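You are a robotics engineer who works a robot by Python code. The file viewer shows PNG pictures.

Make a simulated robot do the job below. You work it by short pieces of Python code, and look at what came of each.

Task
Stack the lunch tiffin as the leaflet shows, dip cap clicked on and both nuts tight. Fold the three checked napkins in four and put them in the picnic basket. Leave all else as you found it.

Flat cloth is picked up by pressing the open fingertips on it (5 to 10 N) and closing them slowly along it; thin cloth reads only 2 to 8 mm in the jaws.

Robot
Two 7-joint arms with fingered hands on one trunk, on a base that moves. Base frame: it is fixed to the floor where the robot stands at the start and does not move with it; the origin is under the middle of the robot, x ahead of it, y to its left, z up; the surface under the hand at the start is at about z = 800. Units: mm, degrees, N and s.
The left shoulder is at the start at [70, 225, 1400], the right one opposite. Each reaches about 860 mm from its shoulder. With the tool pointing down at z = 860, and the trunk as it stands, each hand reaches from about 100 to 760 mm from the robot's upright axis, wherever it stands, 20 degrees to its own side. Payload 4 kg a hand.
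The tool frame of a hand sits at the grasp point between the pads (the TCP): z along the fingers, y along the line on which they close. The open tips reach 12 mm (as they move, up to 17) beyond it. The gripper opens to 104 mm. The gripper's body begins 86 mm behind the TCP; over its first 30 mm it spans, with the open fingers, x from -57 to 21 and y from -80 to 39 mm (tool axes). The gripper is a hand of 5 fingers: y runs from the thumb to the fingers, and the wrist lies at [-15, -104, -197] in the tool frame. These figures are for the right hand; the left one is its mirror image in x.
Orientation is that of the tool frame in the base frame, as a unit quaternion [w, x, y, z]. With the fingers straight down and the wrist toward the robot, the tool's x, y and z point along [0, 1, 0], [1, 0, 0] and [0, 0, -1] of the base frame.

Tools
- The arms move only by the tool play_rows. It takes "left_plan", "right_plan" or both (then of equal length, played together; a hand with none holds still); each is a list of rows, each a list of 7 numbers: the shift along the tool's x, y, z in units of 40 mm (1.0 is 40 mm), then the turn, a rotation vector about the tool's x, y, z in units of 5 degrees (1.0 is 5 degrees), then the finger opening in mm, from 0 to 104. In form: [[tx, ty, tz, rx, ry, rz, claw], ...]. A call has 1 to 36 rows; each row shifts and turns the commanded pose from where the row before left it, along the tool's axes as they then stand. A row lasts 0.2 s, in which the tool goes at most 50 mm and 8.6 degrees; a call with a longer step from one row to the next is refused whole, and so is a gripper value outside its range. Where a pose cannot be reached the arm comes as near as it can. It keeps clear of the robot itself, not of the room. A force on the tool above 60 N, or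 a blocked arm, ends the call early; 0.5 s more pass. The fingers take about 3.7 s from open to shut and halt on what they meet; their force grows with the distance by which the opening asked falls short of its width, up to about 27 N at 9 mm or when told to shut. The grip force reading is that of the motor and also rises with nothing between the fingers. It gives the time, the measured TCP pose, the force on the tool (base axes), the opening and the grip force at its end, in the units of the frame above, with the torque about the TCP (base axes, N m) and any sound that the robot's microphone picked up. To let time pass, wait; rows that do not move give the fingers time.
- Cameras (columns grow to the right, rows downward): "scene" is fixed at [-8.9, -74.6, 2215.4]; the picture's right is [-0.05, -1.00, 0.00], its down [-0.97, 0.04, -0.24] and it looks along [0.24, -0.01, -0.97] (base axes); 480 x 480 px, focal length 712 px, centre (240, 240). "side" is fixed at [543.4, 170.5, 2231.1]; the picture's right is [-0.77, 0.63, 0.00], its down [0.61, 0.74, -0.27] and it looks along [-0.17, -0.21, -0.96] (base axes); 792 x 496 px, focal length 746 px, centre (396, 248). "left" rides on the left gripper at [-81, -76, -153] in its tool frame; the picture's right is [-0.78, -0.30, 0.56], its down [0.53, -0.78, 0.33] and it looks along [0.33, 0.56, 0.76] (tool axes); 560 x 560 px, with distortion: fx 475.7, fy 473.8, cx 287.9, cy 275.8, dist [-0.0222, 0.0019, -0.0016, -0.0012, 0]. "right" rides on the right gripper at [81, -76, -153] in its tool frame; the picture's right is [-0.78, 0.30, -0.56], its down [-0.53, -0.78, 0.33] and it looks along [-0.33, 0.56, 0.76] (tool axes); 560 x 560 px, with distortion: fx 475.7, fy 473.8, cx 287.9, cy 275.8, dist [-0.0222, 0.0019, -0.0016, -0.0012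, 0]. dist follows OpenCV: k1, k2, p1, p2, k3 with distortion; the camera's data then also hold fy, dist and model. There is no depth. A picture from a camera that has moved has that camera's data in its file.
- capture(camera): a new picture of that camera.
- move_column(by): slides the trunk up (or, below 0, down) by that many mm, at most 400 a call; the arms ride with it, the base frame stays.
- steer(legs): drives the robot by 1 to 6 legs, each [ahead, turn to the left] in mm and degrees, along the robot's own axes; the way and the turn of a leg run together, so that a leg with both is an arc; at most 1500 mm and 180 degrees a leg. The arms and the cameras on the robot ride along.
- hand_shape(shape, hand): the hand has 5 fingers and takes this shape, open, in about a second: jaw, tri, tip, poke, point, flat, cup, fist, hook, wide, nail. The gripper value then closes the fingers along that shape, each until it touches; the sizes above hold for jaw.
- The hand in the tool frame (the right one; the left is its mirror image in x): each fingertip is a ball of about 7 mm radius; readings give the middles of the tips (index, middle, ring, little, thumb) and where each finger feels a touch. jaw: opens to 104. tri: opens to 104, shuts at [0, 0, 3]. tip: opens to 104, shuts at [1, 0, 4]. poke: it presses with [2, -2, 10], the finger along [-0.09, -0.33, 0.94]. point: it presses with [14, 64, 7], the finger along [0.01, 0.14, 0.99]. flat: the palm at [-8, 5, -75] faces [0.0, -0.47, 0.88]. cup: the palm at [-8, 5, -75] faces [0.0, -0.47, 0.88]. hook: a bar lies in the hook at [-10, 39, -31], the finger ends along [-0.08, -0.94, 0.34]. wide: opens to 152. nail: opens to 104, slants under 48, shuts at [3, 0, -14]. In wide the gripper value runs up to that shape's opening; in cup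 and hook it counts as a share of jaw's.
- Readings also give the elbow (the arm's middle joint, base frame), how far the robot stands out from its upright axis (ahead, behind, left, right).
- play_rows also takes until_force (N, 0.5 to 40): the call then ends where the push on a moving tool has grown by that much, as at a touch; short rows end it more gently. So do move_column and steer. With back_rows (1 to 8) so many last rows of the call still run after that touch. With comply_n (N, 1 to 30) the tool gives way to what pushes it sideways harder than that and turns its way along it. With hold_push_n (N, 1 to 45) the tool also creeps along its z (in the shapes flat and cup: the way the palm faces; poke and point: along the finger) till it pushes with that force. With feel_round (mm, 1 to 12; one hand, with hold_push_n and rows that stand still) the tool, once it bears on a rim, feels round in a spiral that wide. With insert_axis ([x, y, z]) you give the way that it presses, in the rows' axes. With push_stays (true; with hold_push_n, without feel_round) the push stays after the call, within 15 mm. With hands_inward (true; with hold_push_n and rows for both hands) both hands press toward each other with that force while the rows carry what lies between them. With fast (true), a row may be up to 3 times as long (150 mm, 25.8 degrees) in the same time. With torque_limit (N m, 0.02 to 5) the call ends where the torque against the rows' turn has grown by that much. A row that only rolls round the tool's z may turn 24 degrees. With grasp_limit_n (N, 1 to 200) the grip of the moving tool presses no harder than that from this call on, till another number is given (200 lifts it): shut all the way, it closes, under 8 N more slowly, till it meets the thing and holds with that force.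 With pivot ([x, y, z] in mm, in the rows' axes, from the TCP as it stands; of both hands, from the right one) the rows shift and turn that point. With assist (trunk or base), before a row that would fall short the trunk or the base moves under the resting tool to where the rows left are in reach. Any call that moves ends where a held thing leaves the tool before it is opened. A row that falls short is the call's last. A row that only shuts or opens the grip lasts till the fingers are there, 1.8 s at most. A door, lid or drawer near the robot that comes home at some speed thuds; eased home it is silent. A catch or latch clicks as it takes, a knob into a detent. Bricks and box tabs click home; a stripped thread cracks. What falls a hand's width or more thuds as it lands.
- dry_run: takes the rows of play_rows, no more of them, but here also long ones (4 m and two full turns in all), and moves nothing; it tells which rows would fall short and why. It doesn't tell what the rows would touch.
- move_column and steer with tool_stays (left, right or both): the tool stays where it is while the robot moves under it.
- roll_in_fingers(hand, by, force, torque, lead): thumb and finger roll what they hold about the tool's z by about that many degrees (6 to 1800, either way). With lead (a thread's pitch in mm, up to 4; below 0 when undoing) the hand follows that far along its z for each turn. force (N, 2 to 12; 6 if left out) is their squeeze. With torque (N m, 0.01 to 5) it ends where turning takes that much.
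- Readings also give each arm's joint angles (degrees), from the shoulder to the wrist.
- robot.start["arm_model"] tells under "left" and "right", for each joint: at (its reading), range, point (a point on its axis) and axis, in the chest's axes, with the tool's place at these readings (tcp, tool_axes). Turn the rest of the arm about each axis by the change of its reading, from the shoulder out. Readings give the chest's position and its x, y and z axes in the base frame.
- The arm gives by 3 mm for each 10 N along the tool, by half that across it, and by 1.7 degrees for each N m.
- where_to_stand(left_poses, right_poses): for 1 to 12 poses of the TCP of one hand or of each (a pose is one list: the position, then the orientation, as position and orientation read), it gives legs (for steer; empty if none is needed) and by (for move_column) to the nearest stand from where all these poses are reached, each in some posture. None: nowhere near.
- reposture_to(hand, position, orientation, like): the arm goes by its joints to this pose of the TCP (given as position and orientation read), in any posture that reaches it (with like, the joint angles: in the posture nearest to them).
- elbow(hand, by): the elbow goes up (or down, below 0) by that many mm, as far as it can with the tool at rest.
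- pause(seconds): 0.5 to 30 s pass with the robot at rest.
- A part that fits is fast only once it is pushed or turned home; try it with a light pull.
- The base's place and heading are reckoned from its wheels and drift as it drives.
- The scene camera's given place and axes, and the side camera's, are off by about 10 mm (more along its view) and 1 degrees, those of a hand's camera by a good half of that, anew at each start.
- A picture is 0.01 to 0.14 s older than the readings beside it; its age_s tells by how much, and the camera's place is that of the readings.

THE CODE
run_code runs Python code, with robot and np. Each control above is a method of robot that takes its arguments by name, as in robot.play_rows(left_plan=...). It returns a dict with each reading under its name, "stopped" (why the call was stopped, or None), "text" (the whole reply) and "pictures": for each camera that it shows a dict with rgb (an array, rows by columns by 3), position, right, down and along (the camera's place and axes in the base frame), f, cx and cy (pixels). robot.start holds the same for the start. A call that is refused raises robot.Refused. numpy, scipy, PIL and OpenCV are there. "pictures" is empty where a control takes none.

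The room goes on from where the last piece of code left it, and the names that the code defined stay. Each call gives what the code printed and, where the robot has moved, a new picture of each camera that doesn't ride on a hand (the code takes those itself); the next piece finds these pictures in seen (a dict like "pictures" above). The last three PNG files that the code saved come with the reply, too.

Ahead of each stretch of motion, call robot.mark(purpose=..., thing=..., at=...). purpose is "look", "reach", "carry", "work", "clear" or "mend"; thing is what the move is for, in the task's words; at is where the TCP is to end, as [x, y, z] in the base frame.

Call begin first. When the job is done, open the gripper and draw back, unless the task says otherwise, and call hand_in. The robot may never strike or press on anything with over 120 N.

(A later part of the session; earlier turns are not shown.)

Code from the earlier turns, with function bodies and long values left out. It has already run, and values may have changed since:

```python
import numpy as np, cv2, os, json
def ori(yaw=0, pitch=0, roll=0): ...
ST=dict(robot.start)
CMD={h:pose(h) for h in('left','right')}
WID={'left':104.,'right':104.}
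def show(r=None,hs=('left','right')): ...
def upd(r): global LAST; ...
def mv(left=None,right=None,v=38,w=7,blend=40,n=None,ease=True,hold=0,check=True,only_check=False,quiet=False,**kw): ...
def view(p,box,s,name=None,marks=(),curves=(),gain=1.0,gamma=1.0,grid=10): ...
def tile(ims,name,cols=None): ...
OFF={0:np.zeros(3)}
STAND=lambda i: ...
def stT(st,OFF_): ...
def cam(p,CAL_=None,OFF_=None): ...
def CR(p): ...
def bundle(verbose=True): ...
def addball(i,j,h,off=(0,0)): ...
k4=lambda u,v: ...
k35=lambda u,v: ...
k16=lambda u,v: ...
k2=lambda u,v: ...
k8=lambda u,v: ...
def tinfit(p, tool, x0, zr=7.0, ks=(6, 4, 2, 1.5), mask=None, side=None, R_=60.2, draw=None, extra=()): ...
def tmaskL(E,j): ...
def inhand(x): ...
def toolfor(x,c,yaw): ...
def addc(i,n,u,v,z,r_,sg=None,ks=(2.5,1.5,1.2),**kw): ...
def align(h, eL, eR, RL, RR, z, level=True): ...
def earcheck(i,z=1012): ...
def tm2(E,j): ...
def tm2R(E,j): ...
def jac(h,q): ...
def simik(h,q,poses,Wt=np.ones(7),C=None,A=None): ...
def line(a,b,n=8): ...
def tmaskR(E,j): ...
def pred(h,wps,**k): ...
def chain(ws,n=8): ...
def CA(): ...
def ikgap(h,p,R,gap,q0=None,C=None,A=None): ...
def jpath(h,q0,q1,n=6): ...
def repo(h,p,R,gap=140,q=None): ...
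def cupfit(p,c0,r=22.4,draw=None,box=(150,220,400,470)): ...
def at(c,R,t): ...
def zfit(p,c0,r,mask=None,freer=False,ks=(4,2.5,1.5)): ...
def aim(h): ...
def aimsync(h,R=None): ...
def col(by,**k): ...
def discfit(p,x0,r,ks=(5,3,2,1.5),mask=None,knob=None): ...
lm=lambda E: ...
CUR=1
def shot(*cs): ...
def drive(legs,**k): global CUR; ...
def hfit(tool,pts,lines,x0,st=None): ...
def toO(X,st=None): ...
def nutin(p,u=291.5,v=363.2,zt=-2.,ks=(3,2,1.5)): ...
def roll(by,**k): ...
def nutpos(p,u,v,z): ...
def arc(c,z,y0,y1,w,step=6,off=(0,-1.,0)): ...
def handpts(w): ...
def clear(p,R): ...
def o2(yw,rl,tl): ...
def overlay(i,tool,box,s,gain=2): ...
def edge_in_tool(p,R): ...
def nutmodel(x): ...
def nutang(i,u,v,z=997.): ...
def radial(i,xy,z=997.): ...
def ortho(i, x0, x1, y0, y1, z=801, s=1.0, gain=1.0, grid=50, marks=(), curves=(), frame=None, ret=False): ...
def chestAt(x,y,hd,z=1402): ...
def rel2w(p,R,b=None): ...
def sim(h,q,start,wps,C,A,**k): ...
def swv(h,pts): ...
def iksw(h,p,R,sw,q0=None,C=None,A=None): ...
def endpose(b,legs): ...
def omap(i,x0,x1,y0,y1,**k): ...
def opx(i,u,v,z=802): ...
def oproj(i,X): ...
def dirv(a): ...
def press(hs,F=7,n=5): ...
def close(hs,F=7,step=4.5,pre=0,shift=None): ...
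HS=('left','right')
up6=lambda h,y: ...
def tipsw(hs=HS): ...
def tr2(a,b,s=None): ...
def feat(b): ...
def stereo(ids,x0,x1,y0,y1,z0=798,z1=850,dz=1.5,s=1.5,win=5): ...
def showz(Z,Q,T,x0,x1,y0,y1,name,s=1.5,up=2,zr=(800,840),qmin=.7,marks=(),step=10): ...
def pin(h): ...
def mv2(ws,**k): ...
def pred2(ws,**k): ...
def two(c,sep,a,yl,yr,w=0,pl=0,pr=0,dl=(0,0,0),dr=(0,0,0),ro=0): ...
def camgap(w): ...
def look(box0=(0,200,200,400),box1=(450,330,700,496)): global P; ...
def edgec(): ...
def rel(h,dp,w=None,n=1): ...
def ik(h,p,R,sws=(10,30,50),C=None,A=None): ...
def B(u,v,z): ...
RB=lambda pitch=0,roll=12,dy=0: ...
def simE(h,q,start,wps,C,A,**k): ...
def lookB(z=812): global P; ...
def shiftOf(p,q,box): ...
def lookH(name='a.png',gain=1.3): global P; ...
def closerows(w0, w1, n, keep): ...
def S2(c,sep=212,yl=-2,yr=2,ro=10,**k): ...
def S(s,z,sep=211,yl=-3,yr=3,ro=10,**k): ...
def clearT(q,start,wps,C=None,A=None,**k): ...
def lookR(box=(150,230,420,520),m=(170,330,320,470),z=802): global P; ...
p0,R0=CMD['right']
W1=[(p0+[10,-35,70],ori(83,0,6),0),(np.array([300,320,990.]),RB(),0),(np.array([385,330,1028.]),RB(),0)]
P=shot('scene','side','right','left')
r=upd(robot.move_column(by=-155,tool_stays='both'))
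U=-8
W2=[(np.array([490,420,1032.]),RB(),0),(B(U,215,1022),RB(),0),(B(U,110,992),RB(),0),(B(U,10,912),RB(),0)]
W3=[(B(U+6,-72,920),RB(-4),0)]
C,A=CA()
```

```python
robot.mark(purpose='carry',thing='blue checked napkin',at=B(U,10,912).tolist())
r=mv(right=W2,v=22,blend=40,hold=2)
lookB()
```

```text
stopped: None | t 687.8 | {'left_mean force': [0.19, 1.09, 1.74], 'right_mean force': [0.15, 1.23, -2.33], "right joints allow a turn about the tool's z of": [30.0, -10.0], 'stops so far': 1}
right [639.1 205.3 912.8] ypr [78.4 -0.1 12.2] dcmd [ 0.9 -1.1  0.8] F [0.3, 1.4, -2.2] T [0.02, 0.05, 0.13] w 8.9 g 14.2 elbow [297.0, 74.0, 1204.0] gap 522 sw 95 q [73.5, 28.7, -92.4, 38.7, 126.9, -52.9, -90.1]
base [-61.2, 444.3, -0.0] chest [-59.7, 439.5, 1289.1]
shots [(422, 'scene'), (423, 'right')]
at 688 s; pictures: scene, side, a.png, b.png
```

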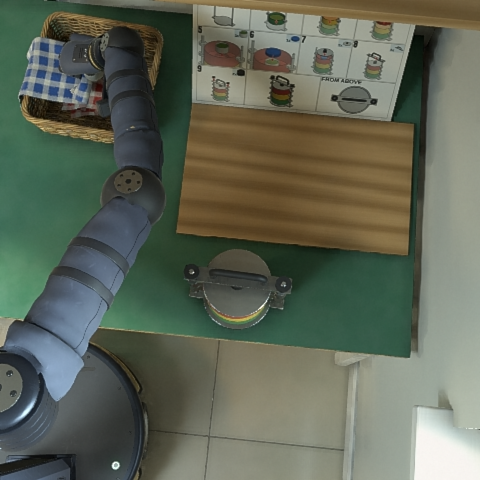

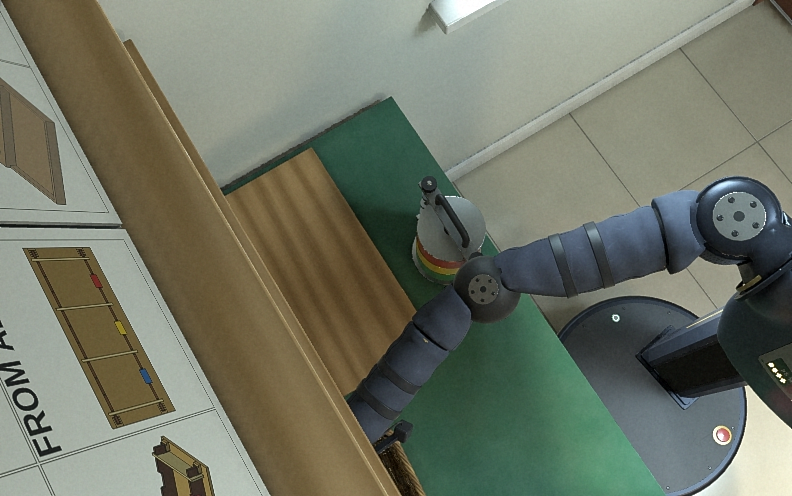

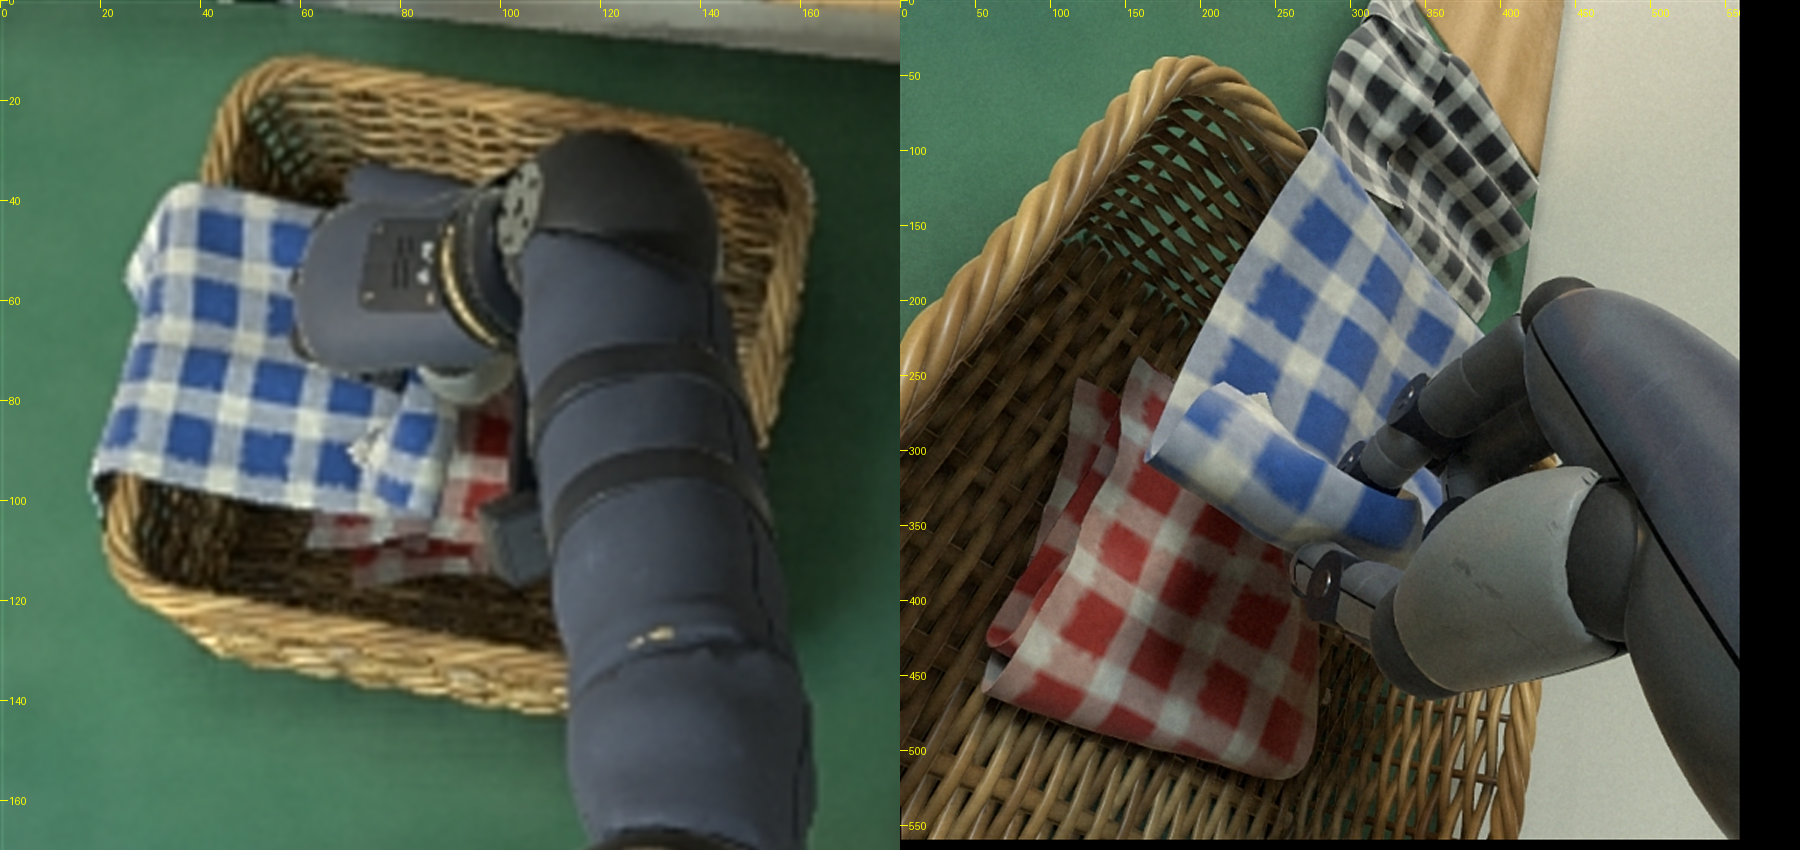

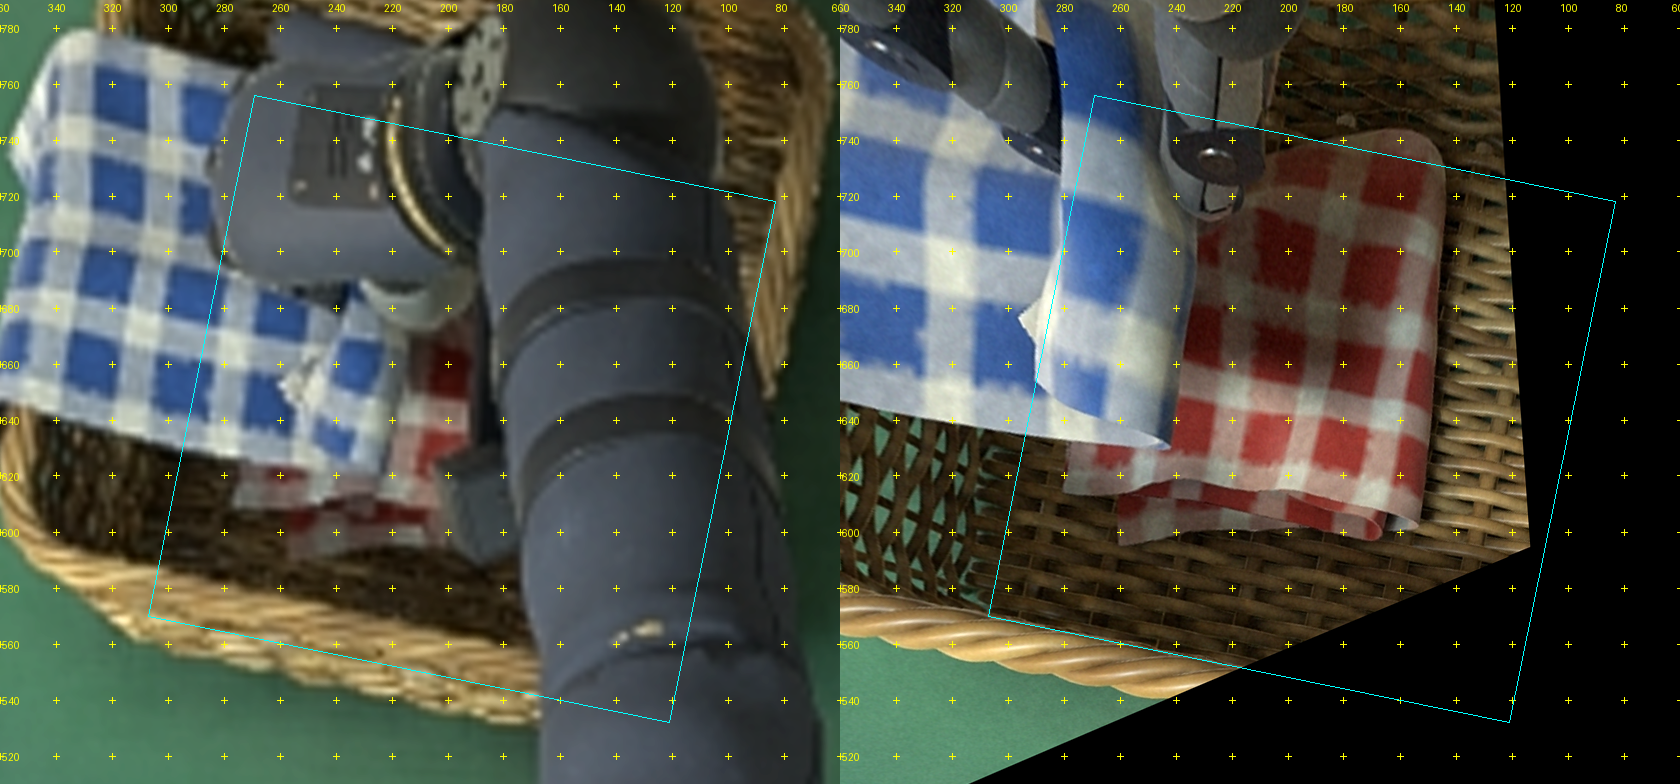

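```python
robot.mark(purpose='carry',thing='blue checked napkin',at=B(2,-72,918).tolist())
r=mv(right=[(B(2,-72,918),RB(-4),0)],v=11,hold=4)
lookB(818)
```

```text
stopped: None | t 690.7 | {'left_mean force': [0.64, 0.48, 1.84], 'right_mean force': [0.93, 1.9, -1.88], "right joints allow a turn about the tool's z of": [40.0, -10.0], 'stops so far': 1}
right [632.5 124.  919.2] ypr [78.2 -4.3 12.1] dcmd [ 0.9 -0.   1.2] F [0.9, 1.9, -1.9] T [-0.12, 0.14, 0.0] w 8.9 g 14.1 elbow [289.0, 54.0, 1213.0] gap 502 sw 98 q [75.0, 32.6, -93.6, 34.1, 127.3, -58.3, -95.0]
base [-61.2, 444.3, -0.0] chest [-59.7, 439.3, 1288.7]
shots [(424, 'scene'), (425, 'right')]
at 691 s; pictures: scene, side, a.png, b.png
```

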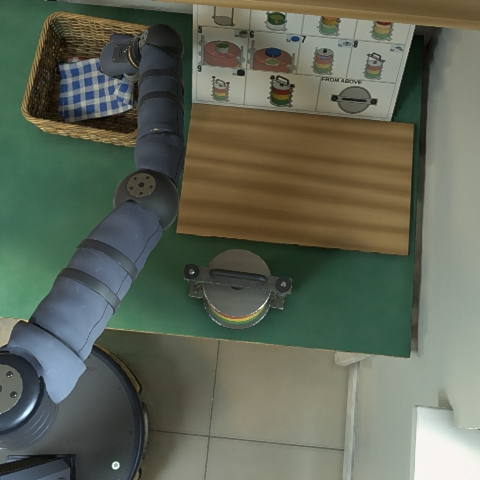

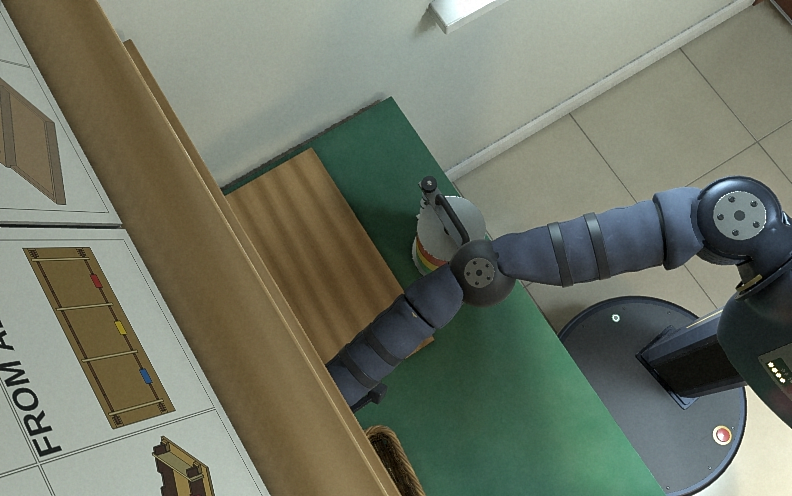

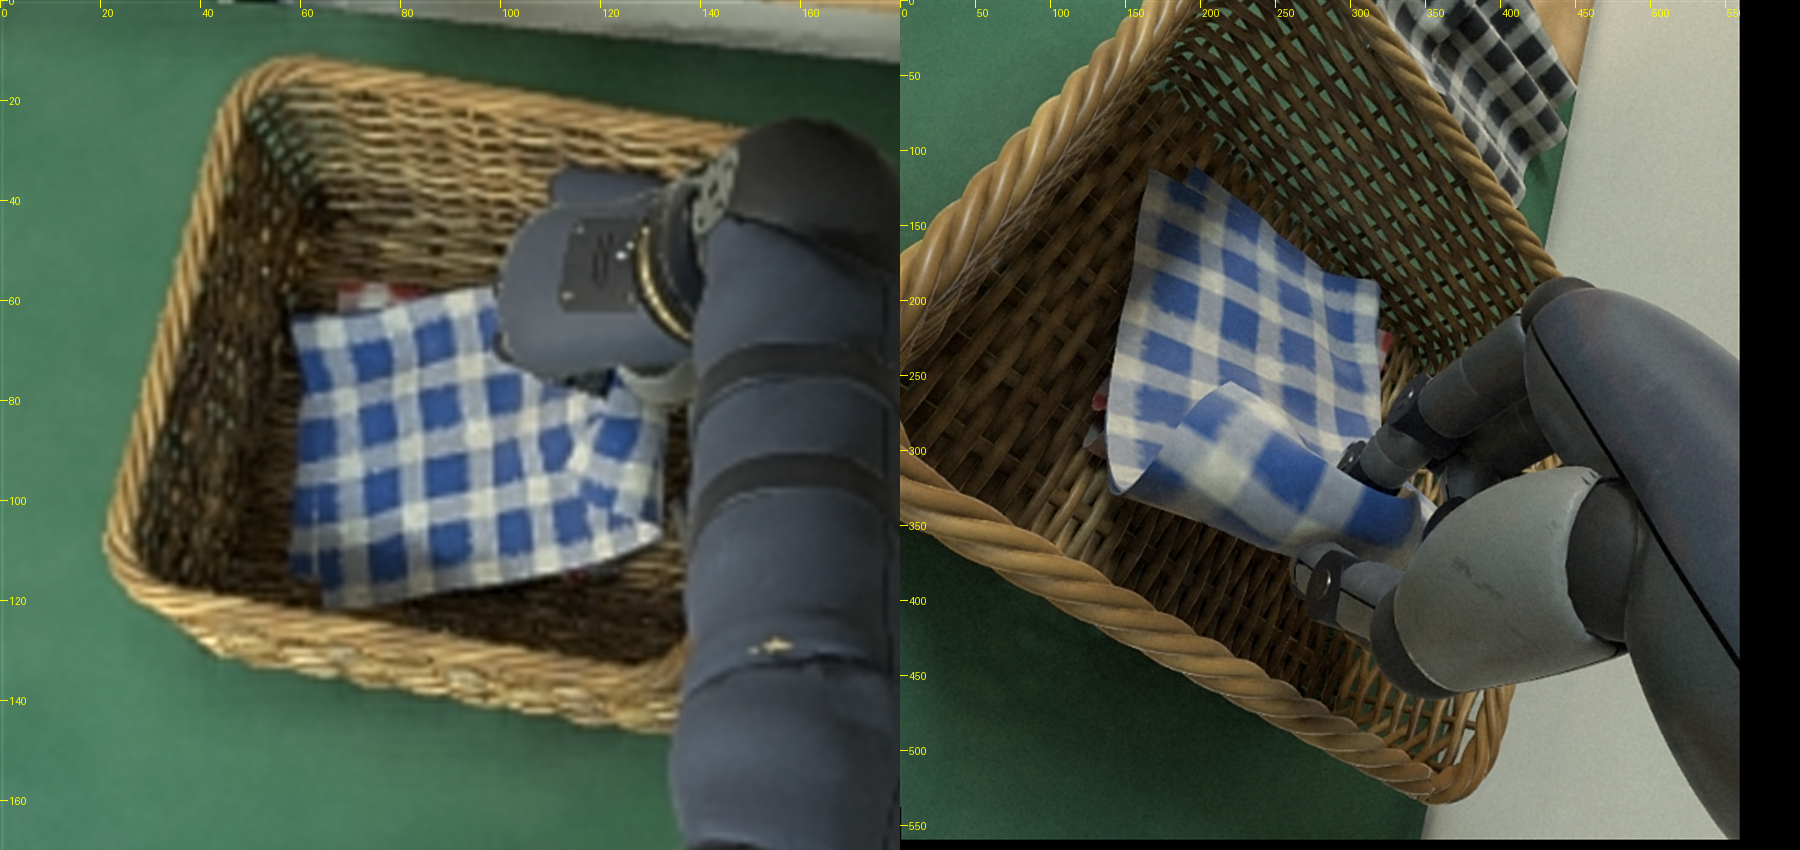

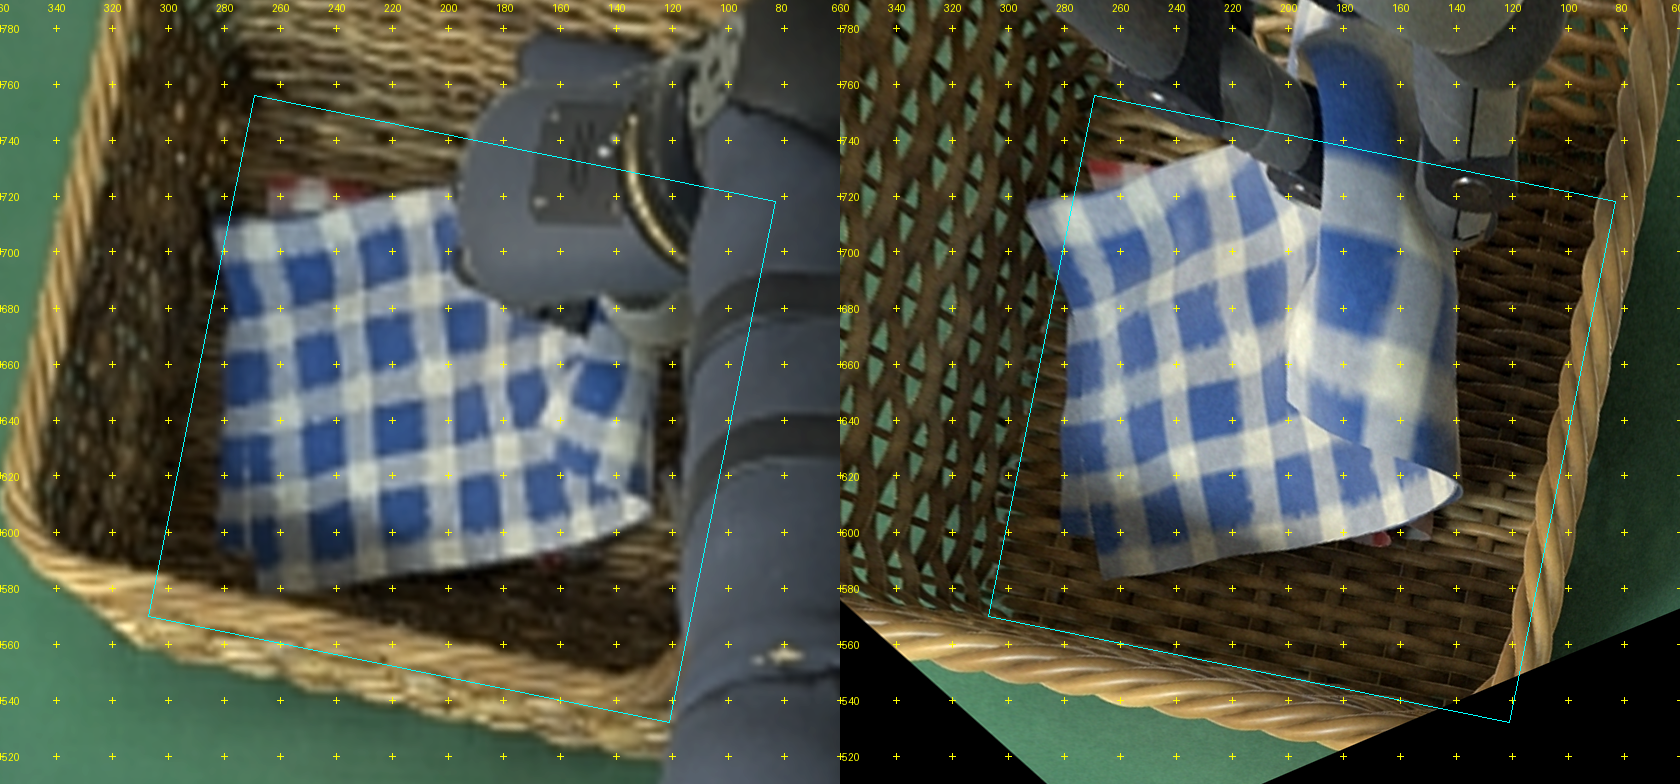

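```python
print({k:v for k,v in ST.items() if 'out' in k or 'stand' in k})
robot.mark(purpose='carry',thing='blue checked napkin',at=B(2,-72,918).tolist())
drive([[100,0]],tool_stays='right');OFF[CUR]=OFF[CUR-1].copy()
for h in HS: aimsync(h)
lookB(818)
```

```text
{'stands out': [740.0, 270.0, 550.0, 460.0]}
stopped: None | t 693.5 | {'stops so far': 1}
left [499.9 615.7 928.9] ypr [-0.  -0.5  9.9] dcmd [99.6  1.3 -0.5] F [2.1, -0.1, 0.8] T [0.02, 0.29, -0.24] w 41.2 g 0.0 elbow [217.0, 918.0, 1105.0] gap 1348 sw 68 q [27.3, 52.5, -51.4, 124.7, 25.9, -68.7, 64.8]
right [631.8 124.5 919.4] ypr [78.3 -4.3 12.2] dcmd [0.2 0.5 1.4] F [-0.3, 0.7, -0.3] T [-0.05, -0.03, 0.1] w 8.9 g 13.9 elbow [311.0, -43.0, 1238.0] gap 408 sw 102 q [76.8, 54.9, -99.7, 75.0, 118.4, -44.2, -78.3]
base [39.1, 440.6, 0.2] chest [39.6, 439.5, 1288.6]
shots [(426, 'scene'), (427, 'right')]
at 693 s; pictures: scene, side, a.png, b.png
```

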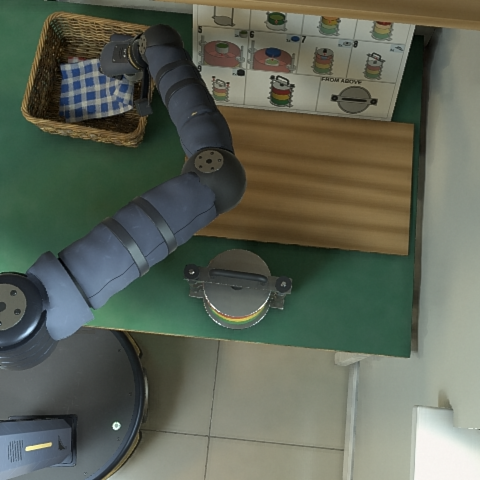

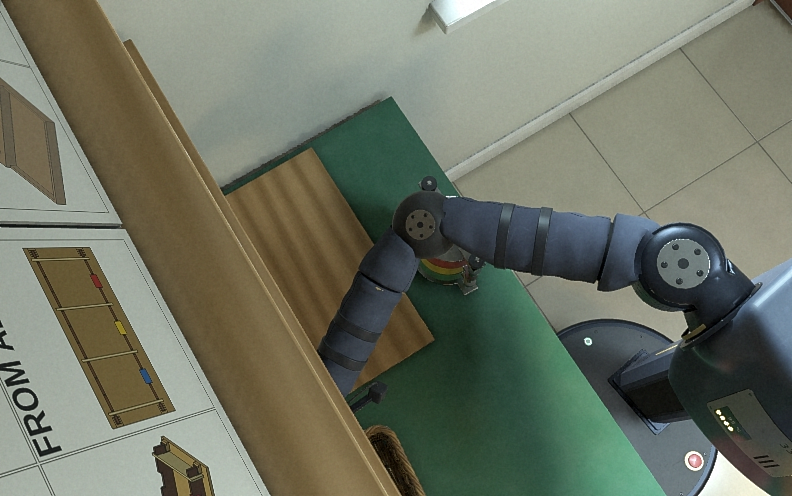

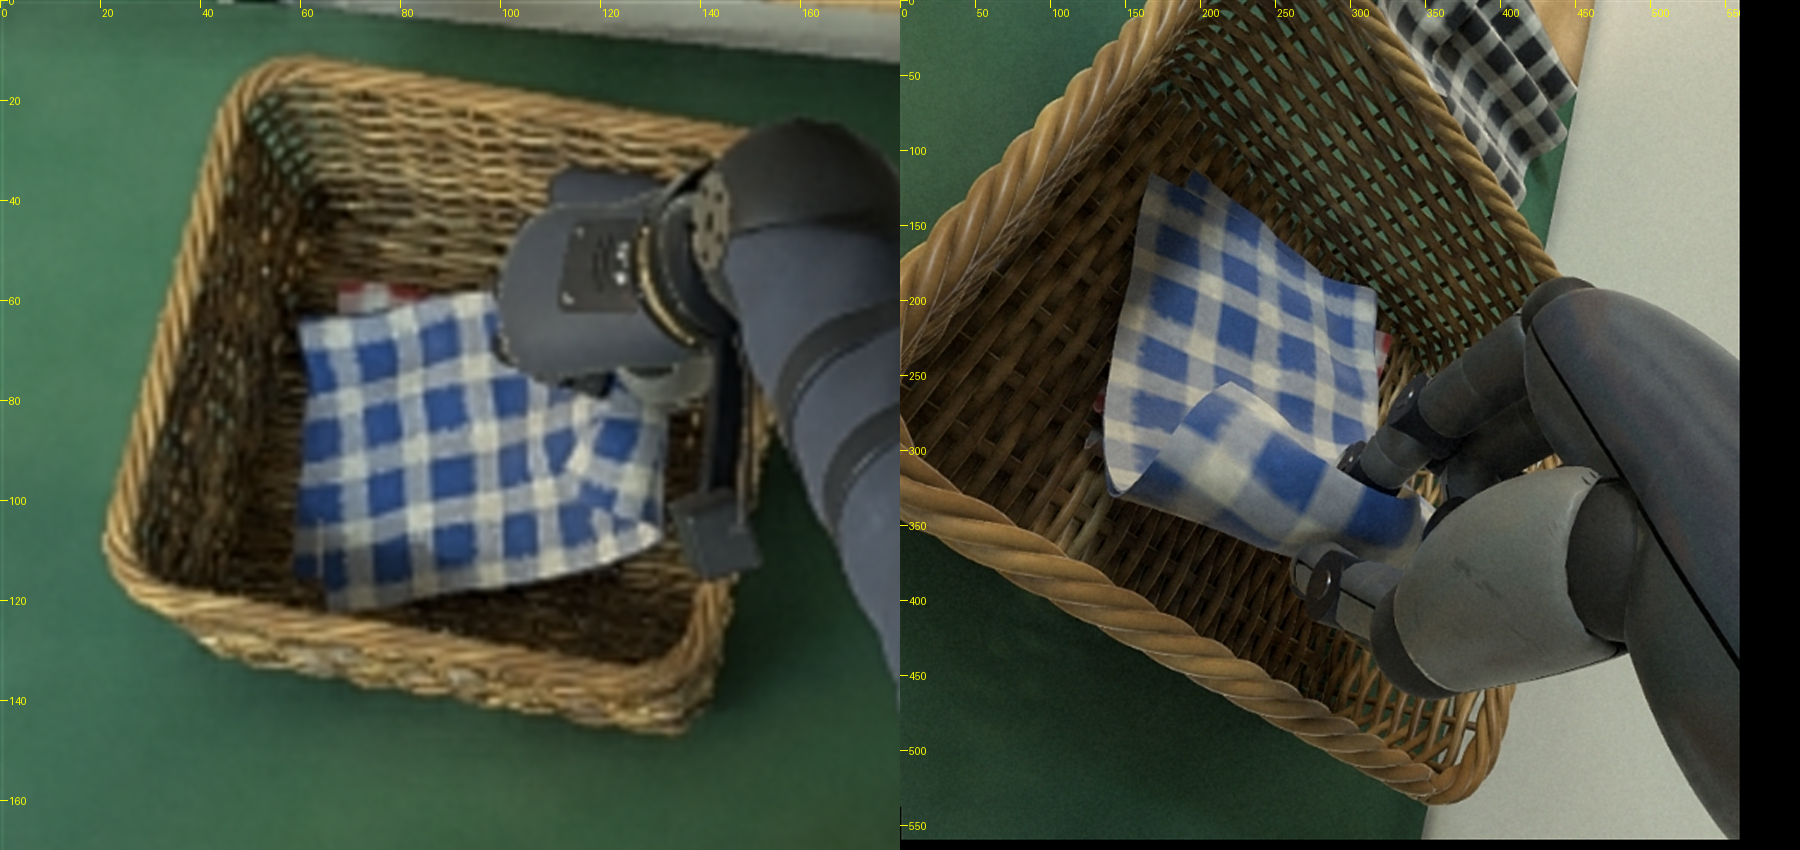

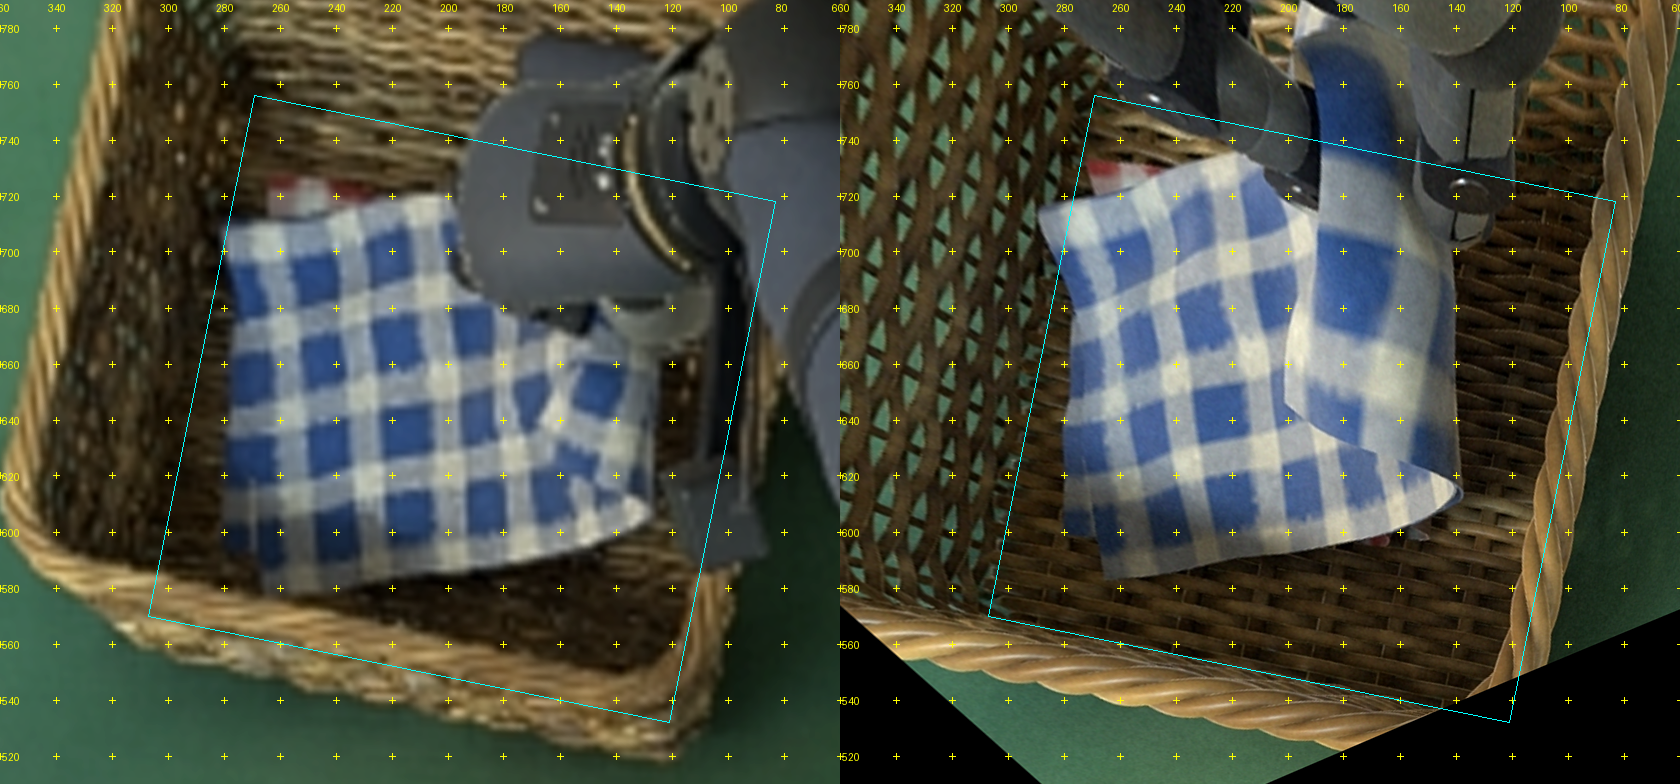

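```python
W4=[(np.array([655,141,888.]),ori(90,-8,10),0),(np.array([660,183,888.]),ori(96,-2,8),0),(np.array([654,214,874.]),ori(97,6,6),0)]
robot.mark(purpose='work',thing='blue checked napkin',at=W4[-1][0].tolist())
r=mv(right=W4,v=10,w=4,blend=15,hold=3)
lookB(820)
```

```text
stopped: None | t 696.9 | {'left_mean force': [2.07, 0.03, 0.9], 'right_mean force': [0.91, -0.33, -0.41], "right joints allow a turn about the tool's z of": [60.0, -20.0], 'stops so far': 1}
right [653.8 213.6 874.4] ypr [97.1  5.7  6. ] dcmd [-0.2 -0.4  0.4] F [0.9, -0.4, -0.4] T [0.11, 0.1, 0.06] w 8.9 g 13.7 elbow [378.0, 56.0, 1176.0] gap 515 sw 93 q [66.9, 32.4, -87.9, 42.3, 130.8, -67.7, -106.8]
base [39.0, 440.6, 0.2] chest [40.1, 439.6, 1288.6]
shots [(428, 'scene'), (429, 'right')]
at 697 s; pictures: scene, side, a.png, b.png
```

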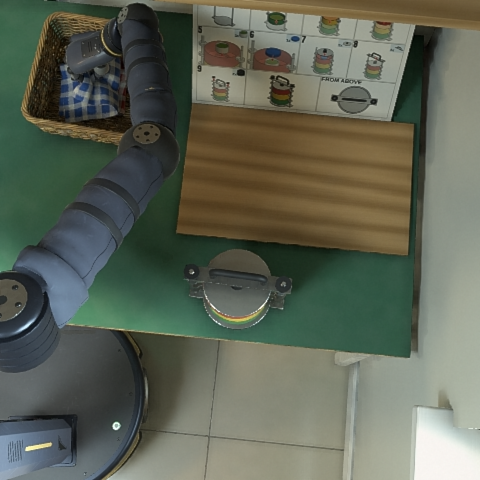

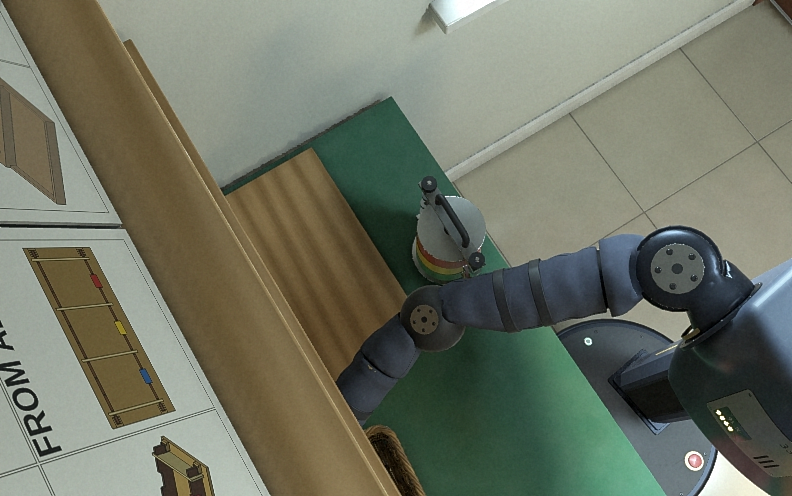

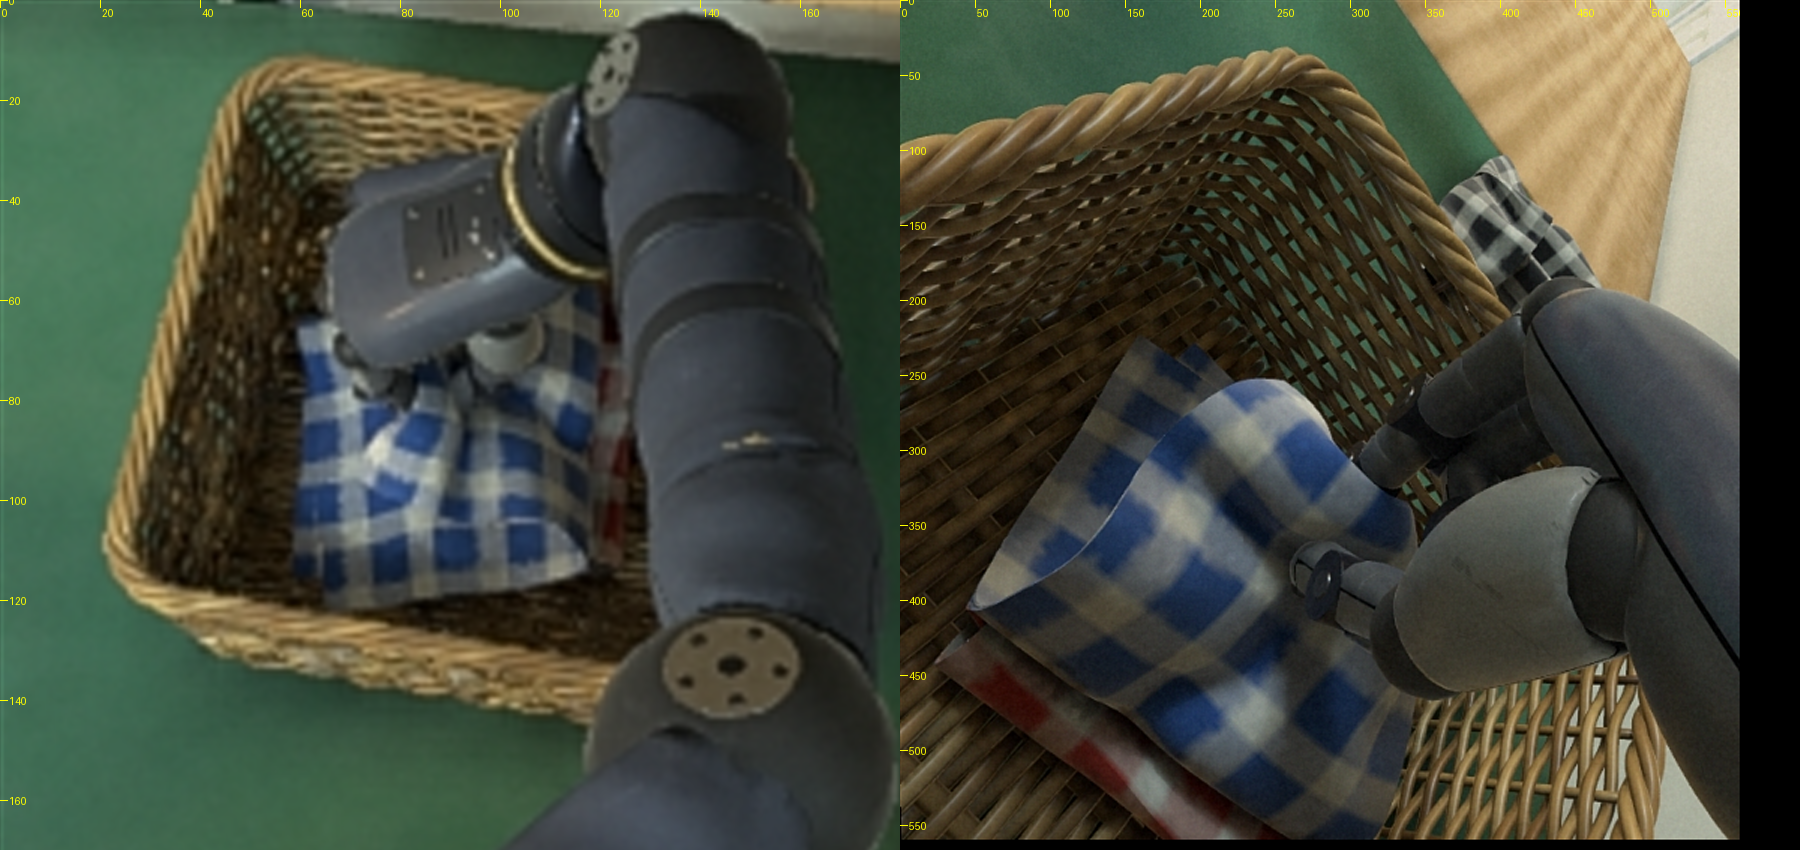

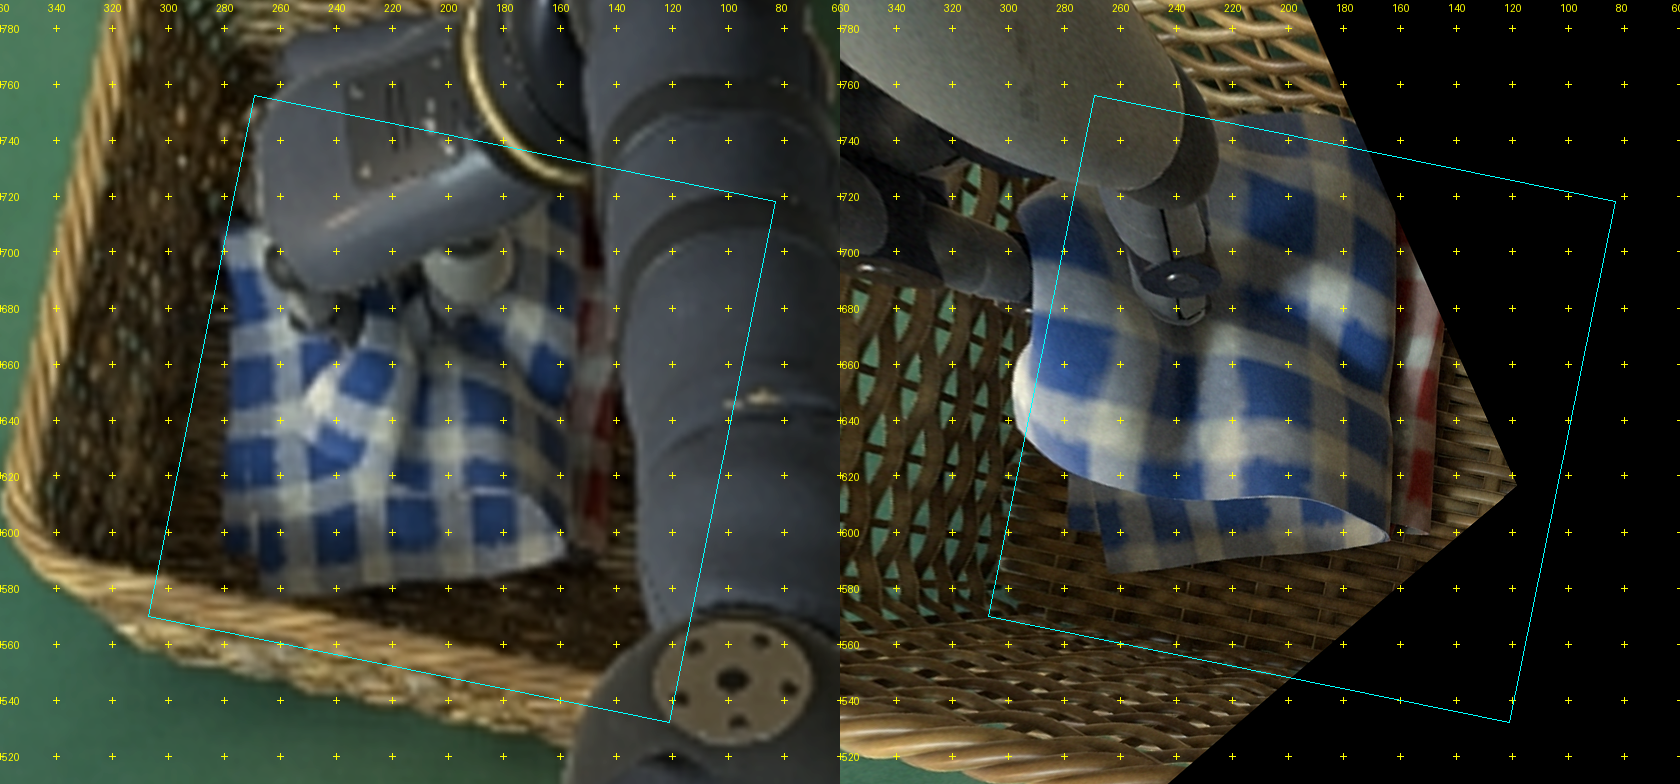

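```python
Rr=ori(96,6,6)
robot.mark(purpose='carry',thing='blue checked napkin',at=[649,215,850])
r=mv(right=[(np.array([649,215,850.]),Rr,0)],v=7)
robot.mark(purpose='clear',thing='blue checked napkin',at=[646,232,935])
r=upd(robot.play_rows(right_plan=[[0,0.06,0,0,0,0,float(w)] for w in (14,20,26,32,38,44,50,56)]+[[0,0,0,0,0,0,56.]]*2,grasp_limit_n=200));WID['right']=56
aimsync('right',Rr);tipsw(('right',))
lookB(822)
```

```text
stopped: None | t 698.4 | {"right joints allow a turn about the tool's z of": [70.0, -20.0], 'stops so far': 1}
right [648.2 215.  849.9] ypr [96.   6.2  6. ] dcmd [-0.8  0.  -0.1] F [-0.1, 0.4, -1.2] T [0.01, -0.01, -0.02] w 8.9 g 13.3 elbow [376.0, 61.0, 1165.0] gap 520 sw 95 q [65.0, 31.3, -89.7, 40.1, 133.7, -65.7, -109.3]
base [39.0, 440.6, 0.2] chest [40.0, 439.5, 1288.5]
right tips [[643.0, 269.7, 852.2], [650.8, 198.7, 845.3]] tool [[-0.5, 35.4, 3.9], [-0.2, -36.3, 3.0]] T tool [-0.02, 0.01, 0.01]
shots [(430, 'scene'), (431, 'right')]
at 701 s; pictures: scene, side, a.png, b.png
```

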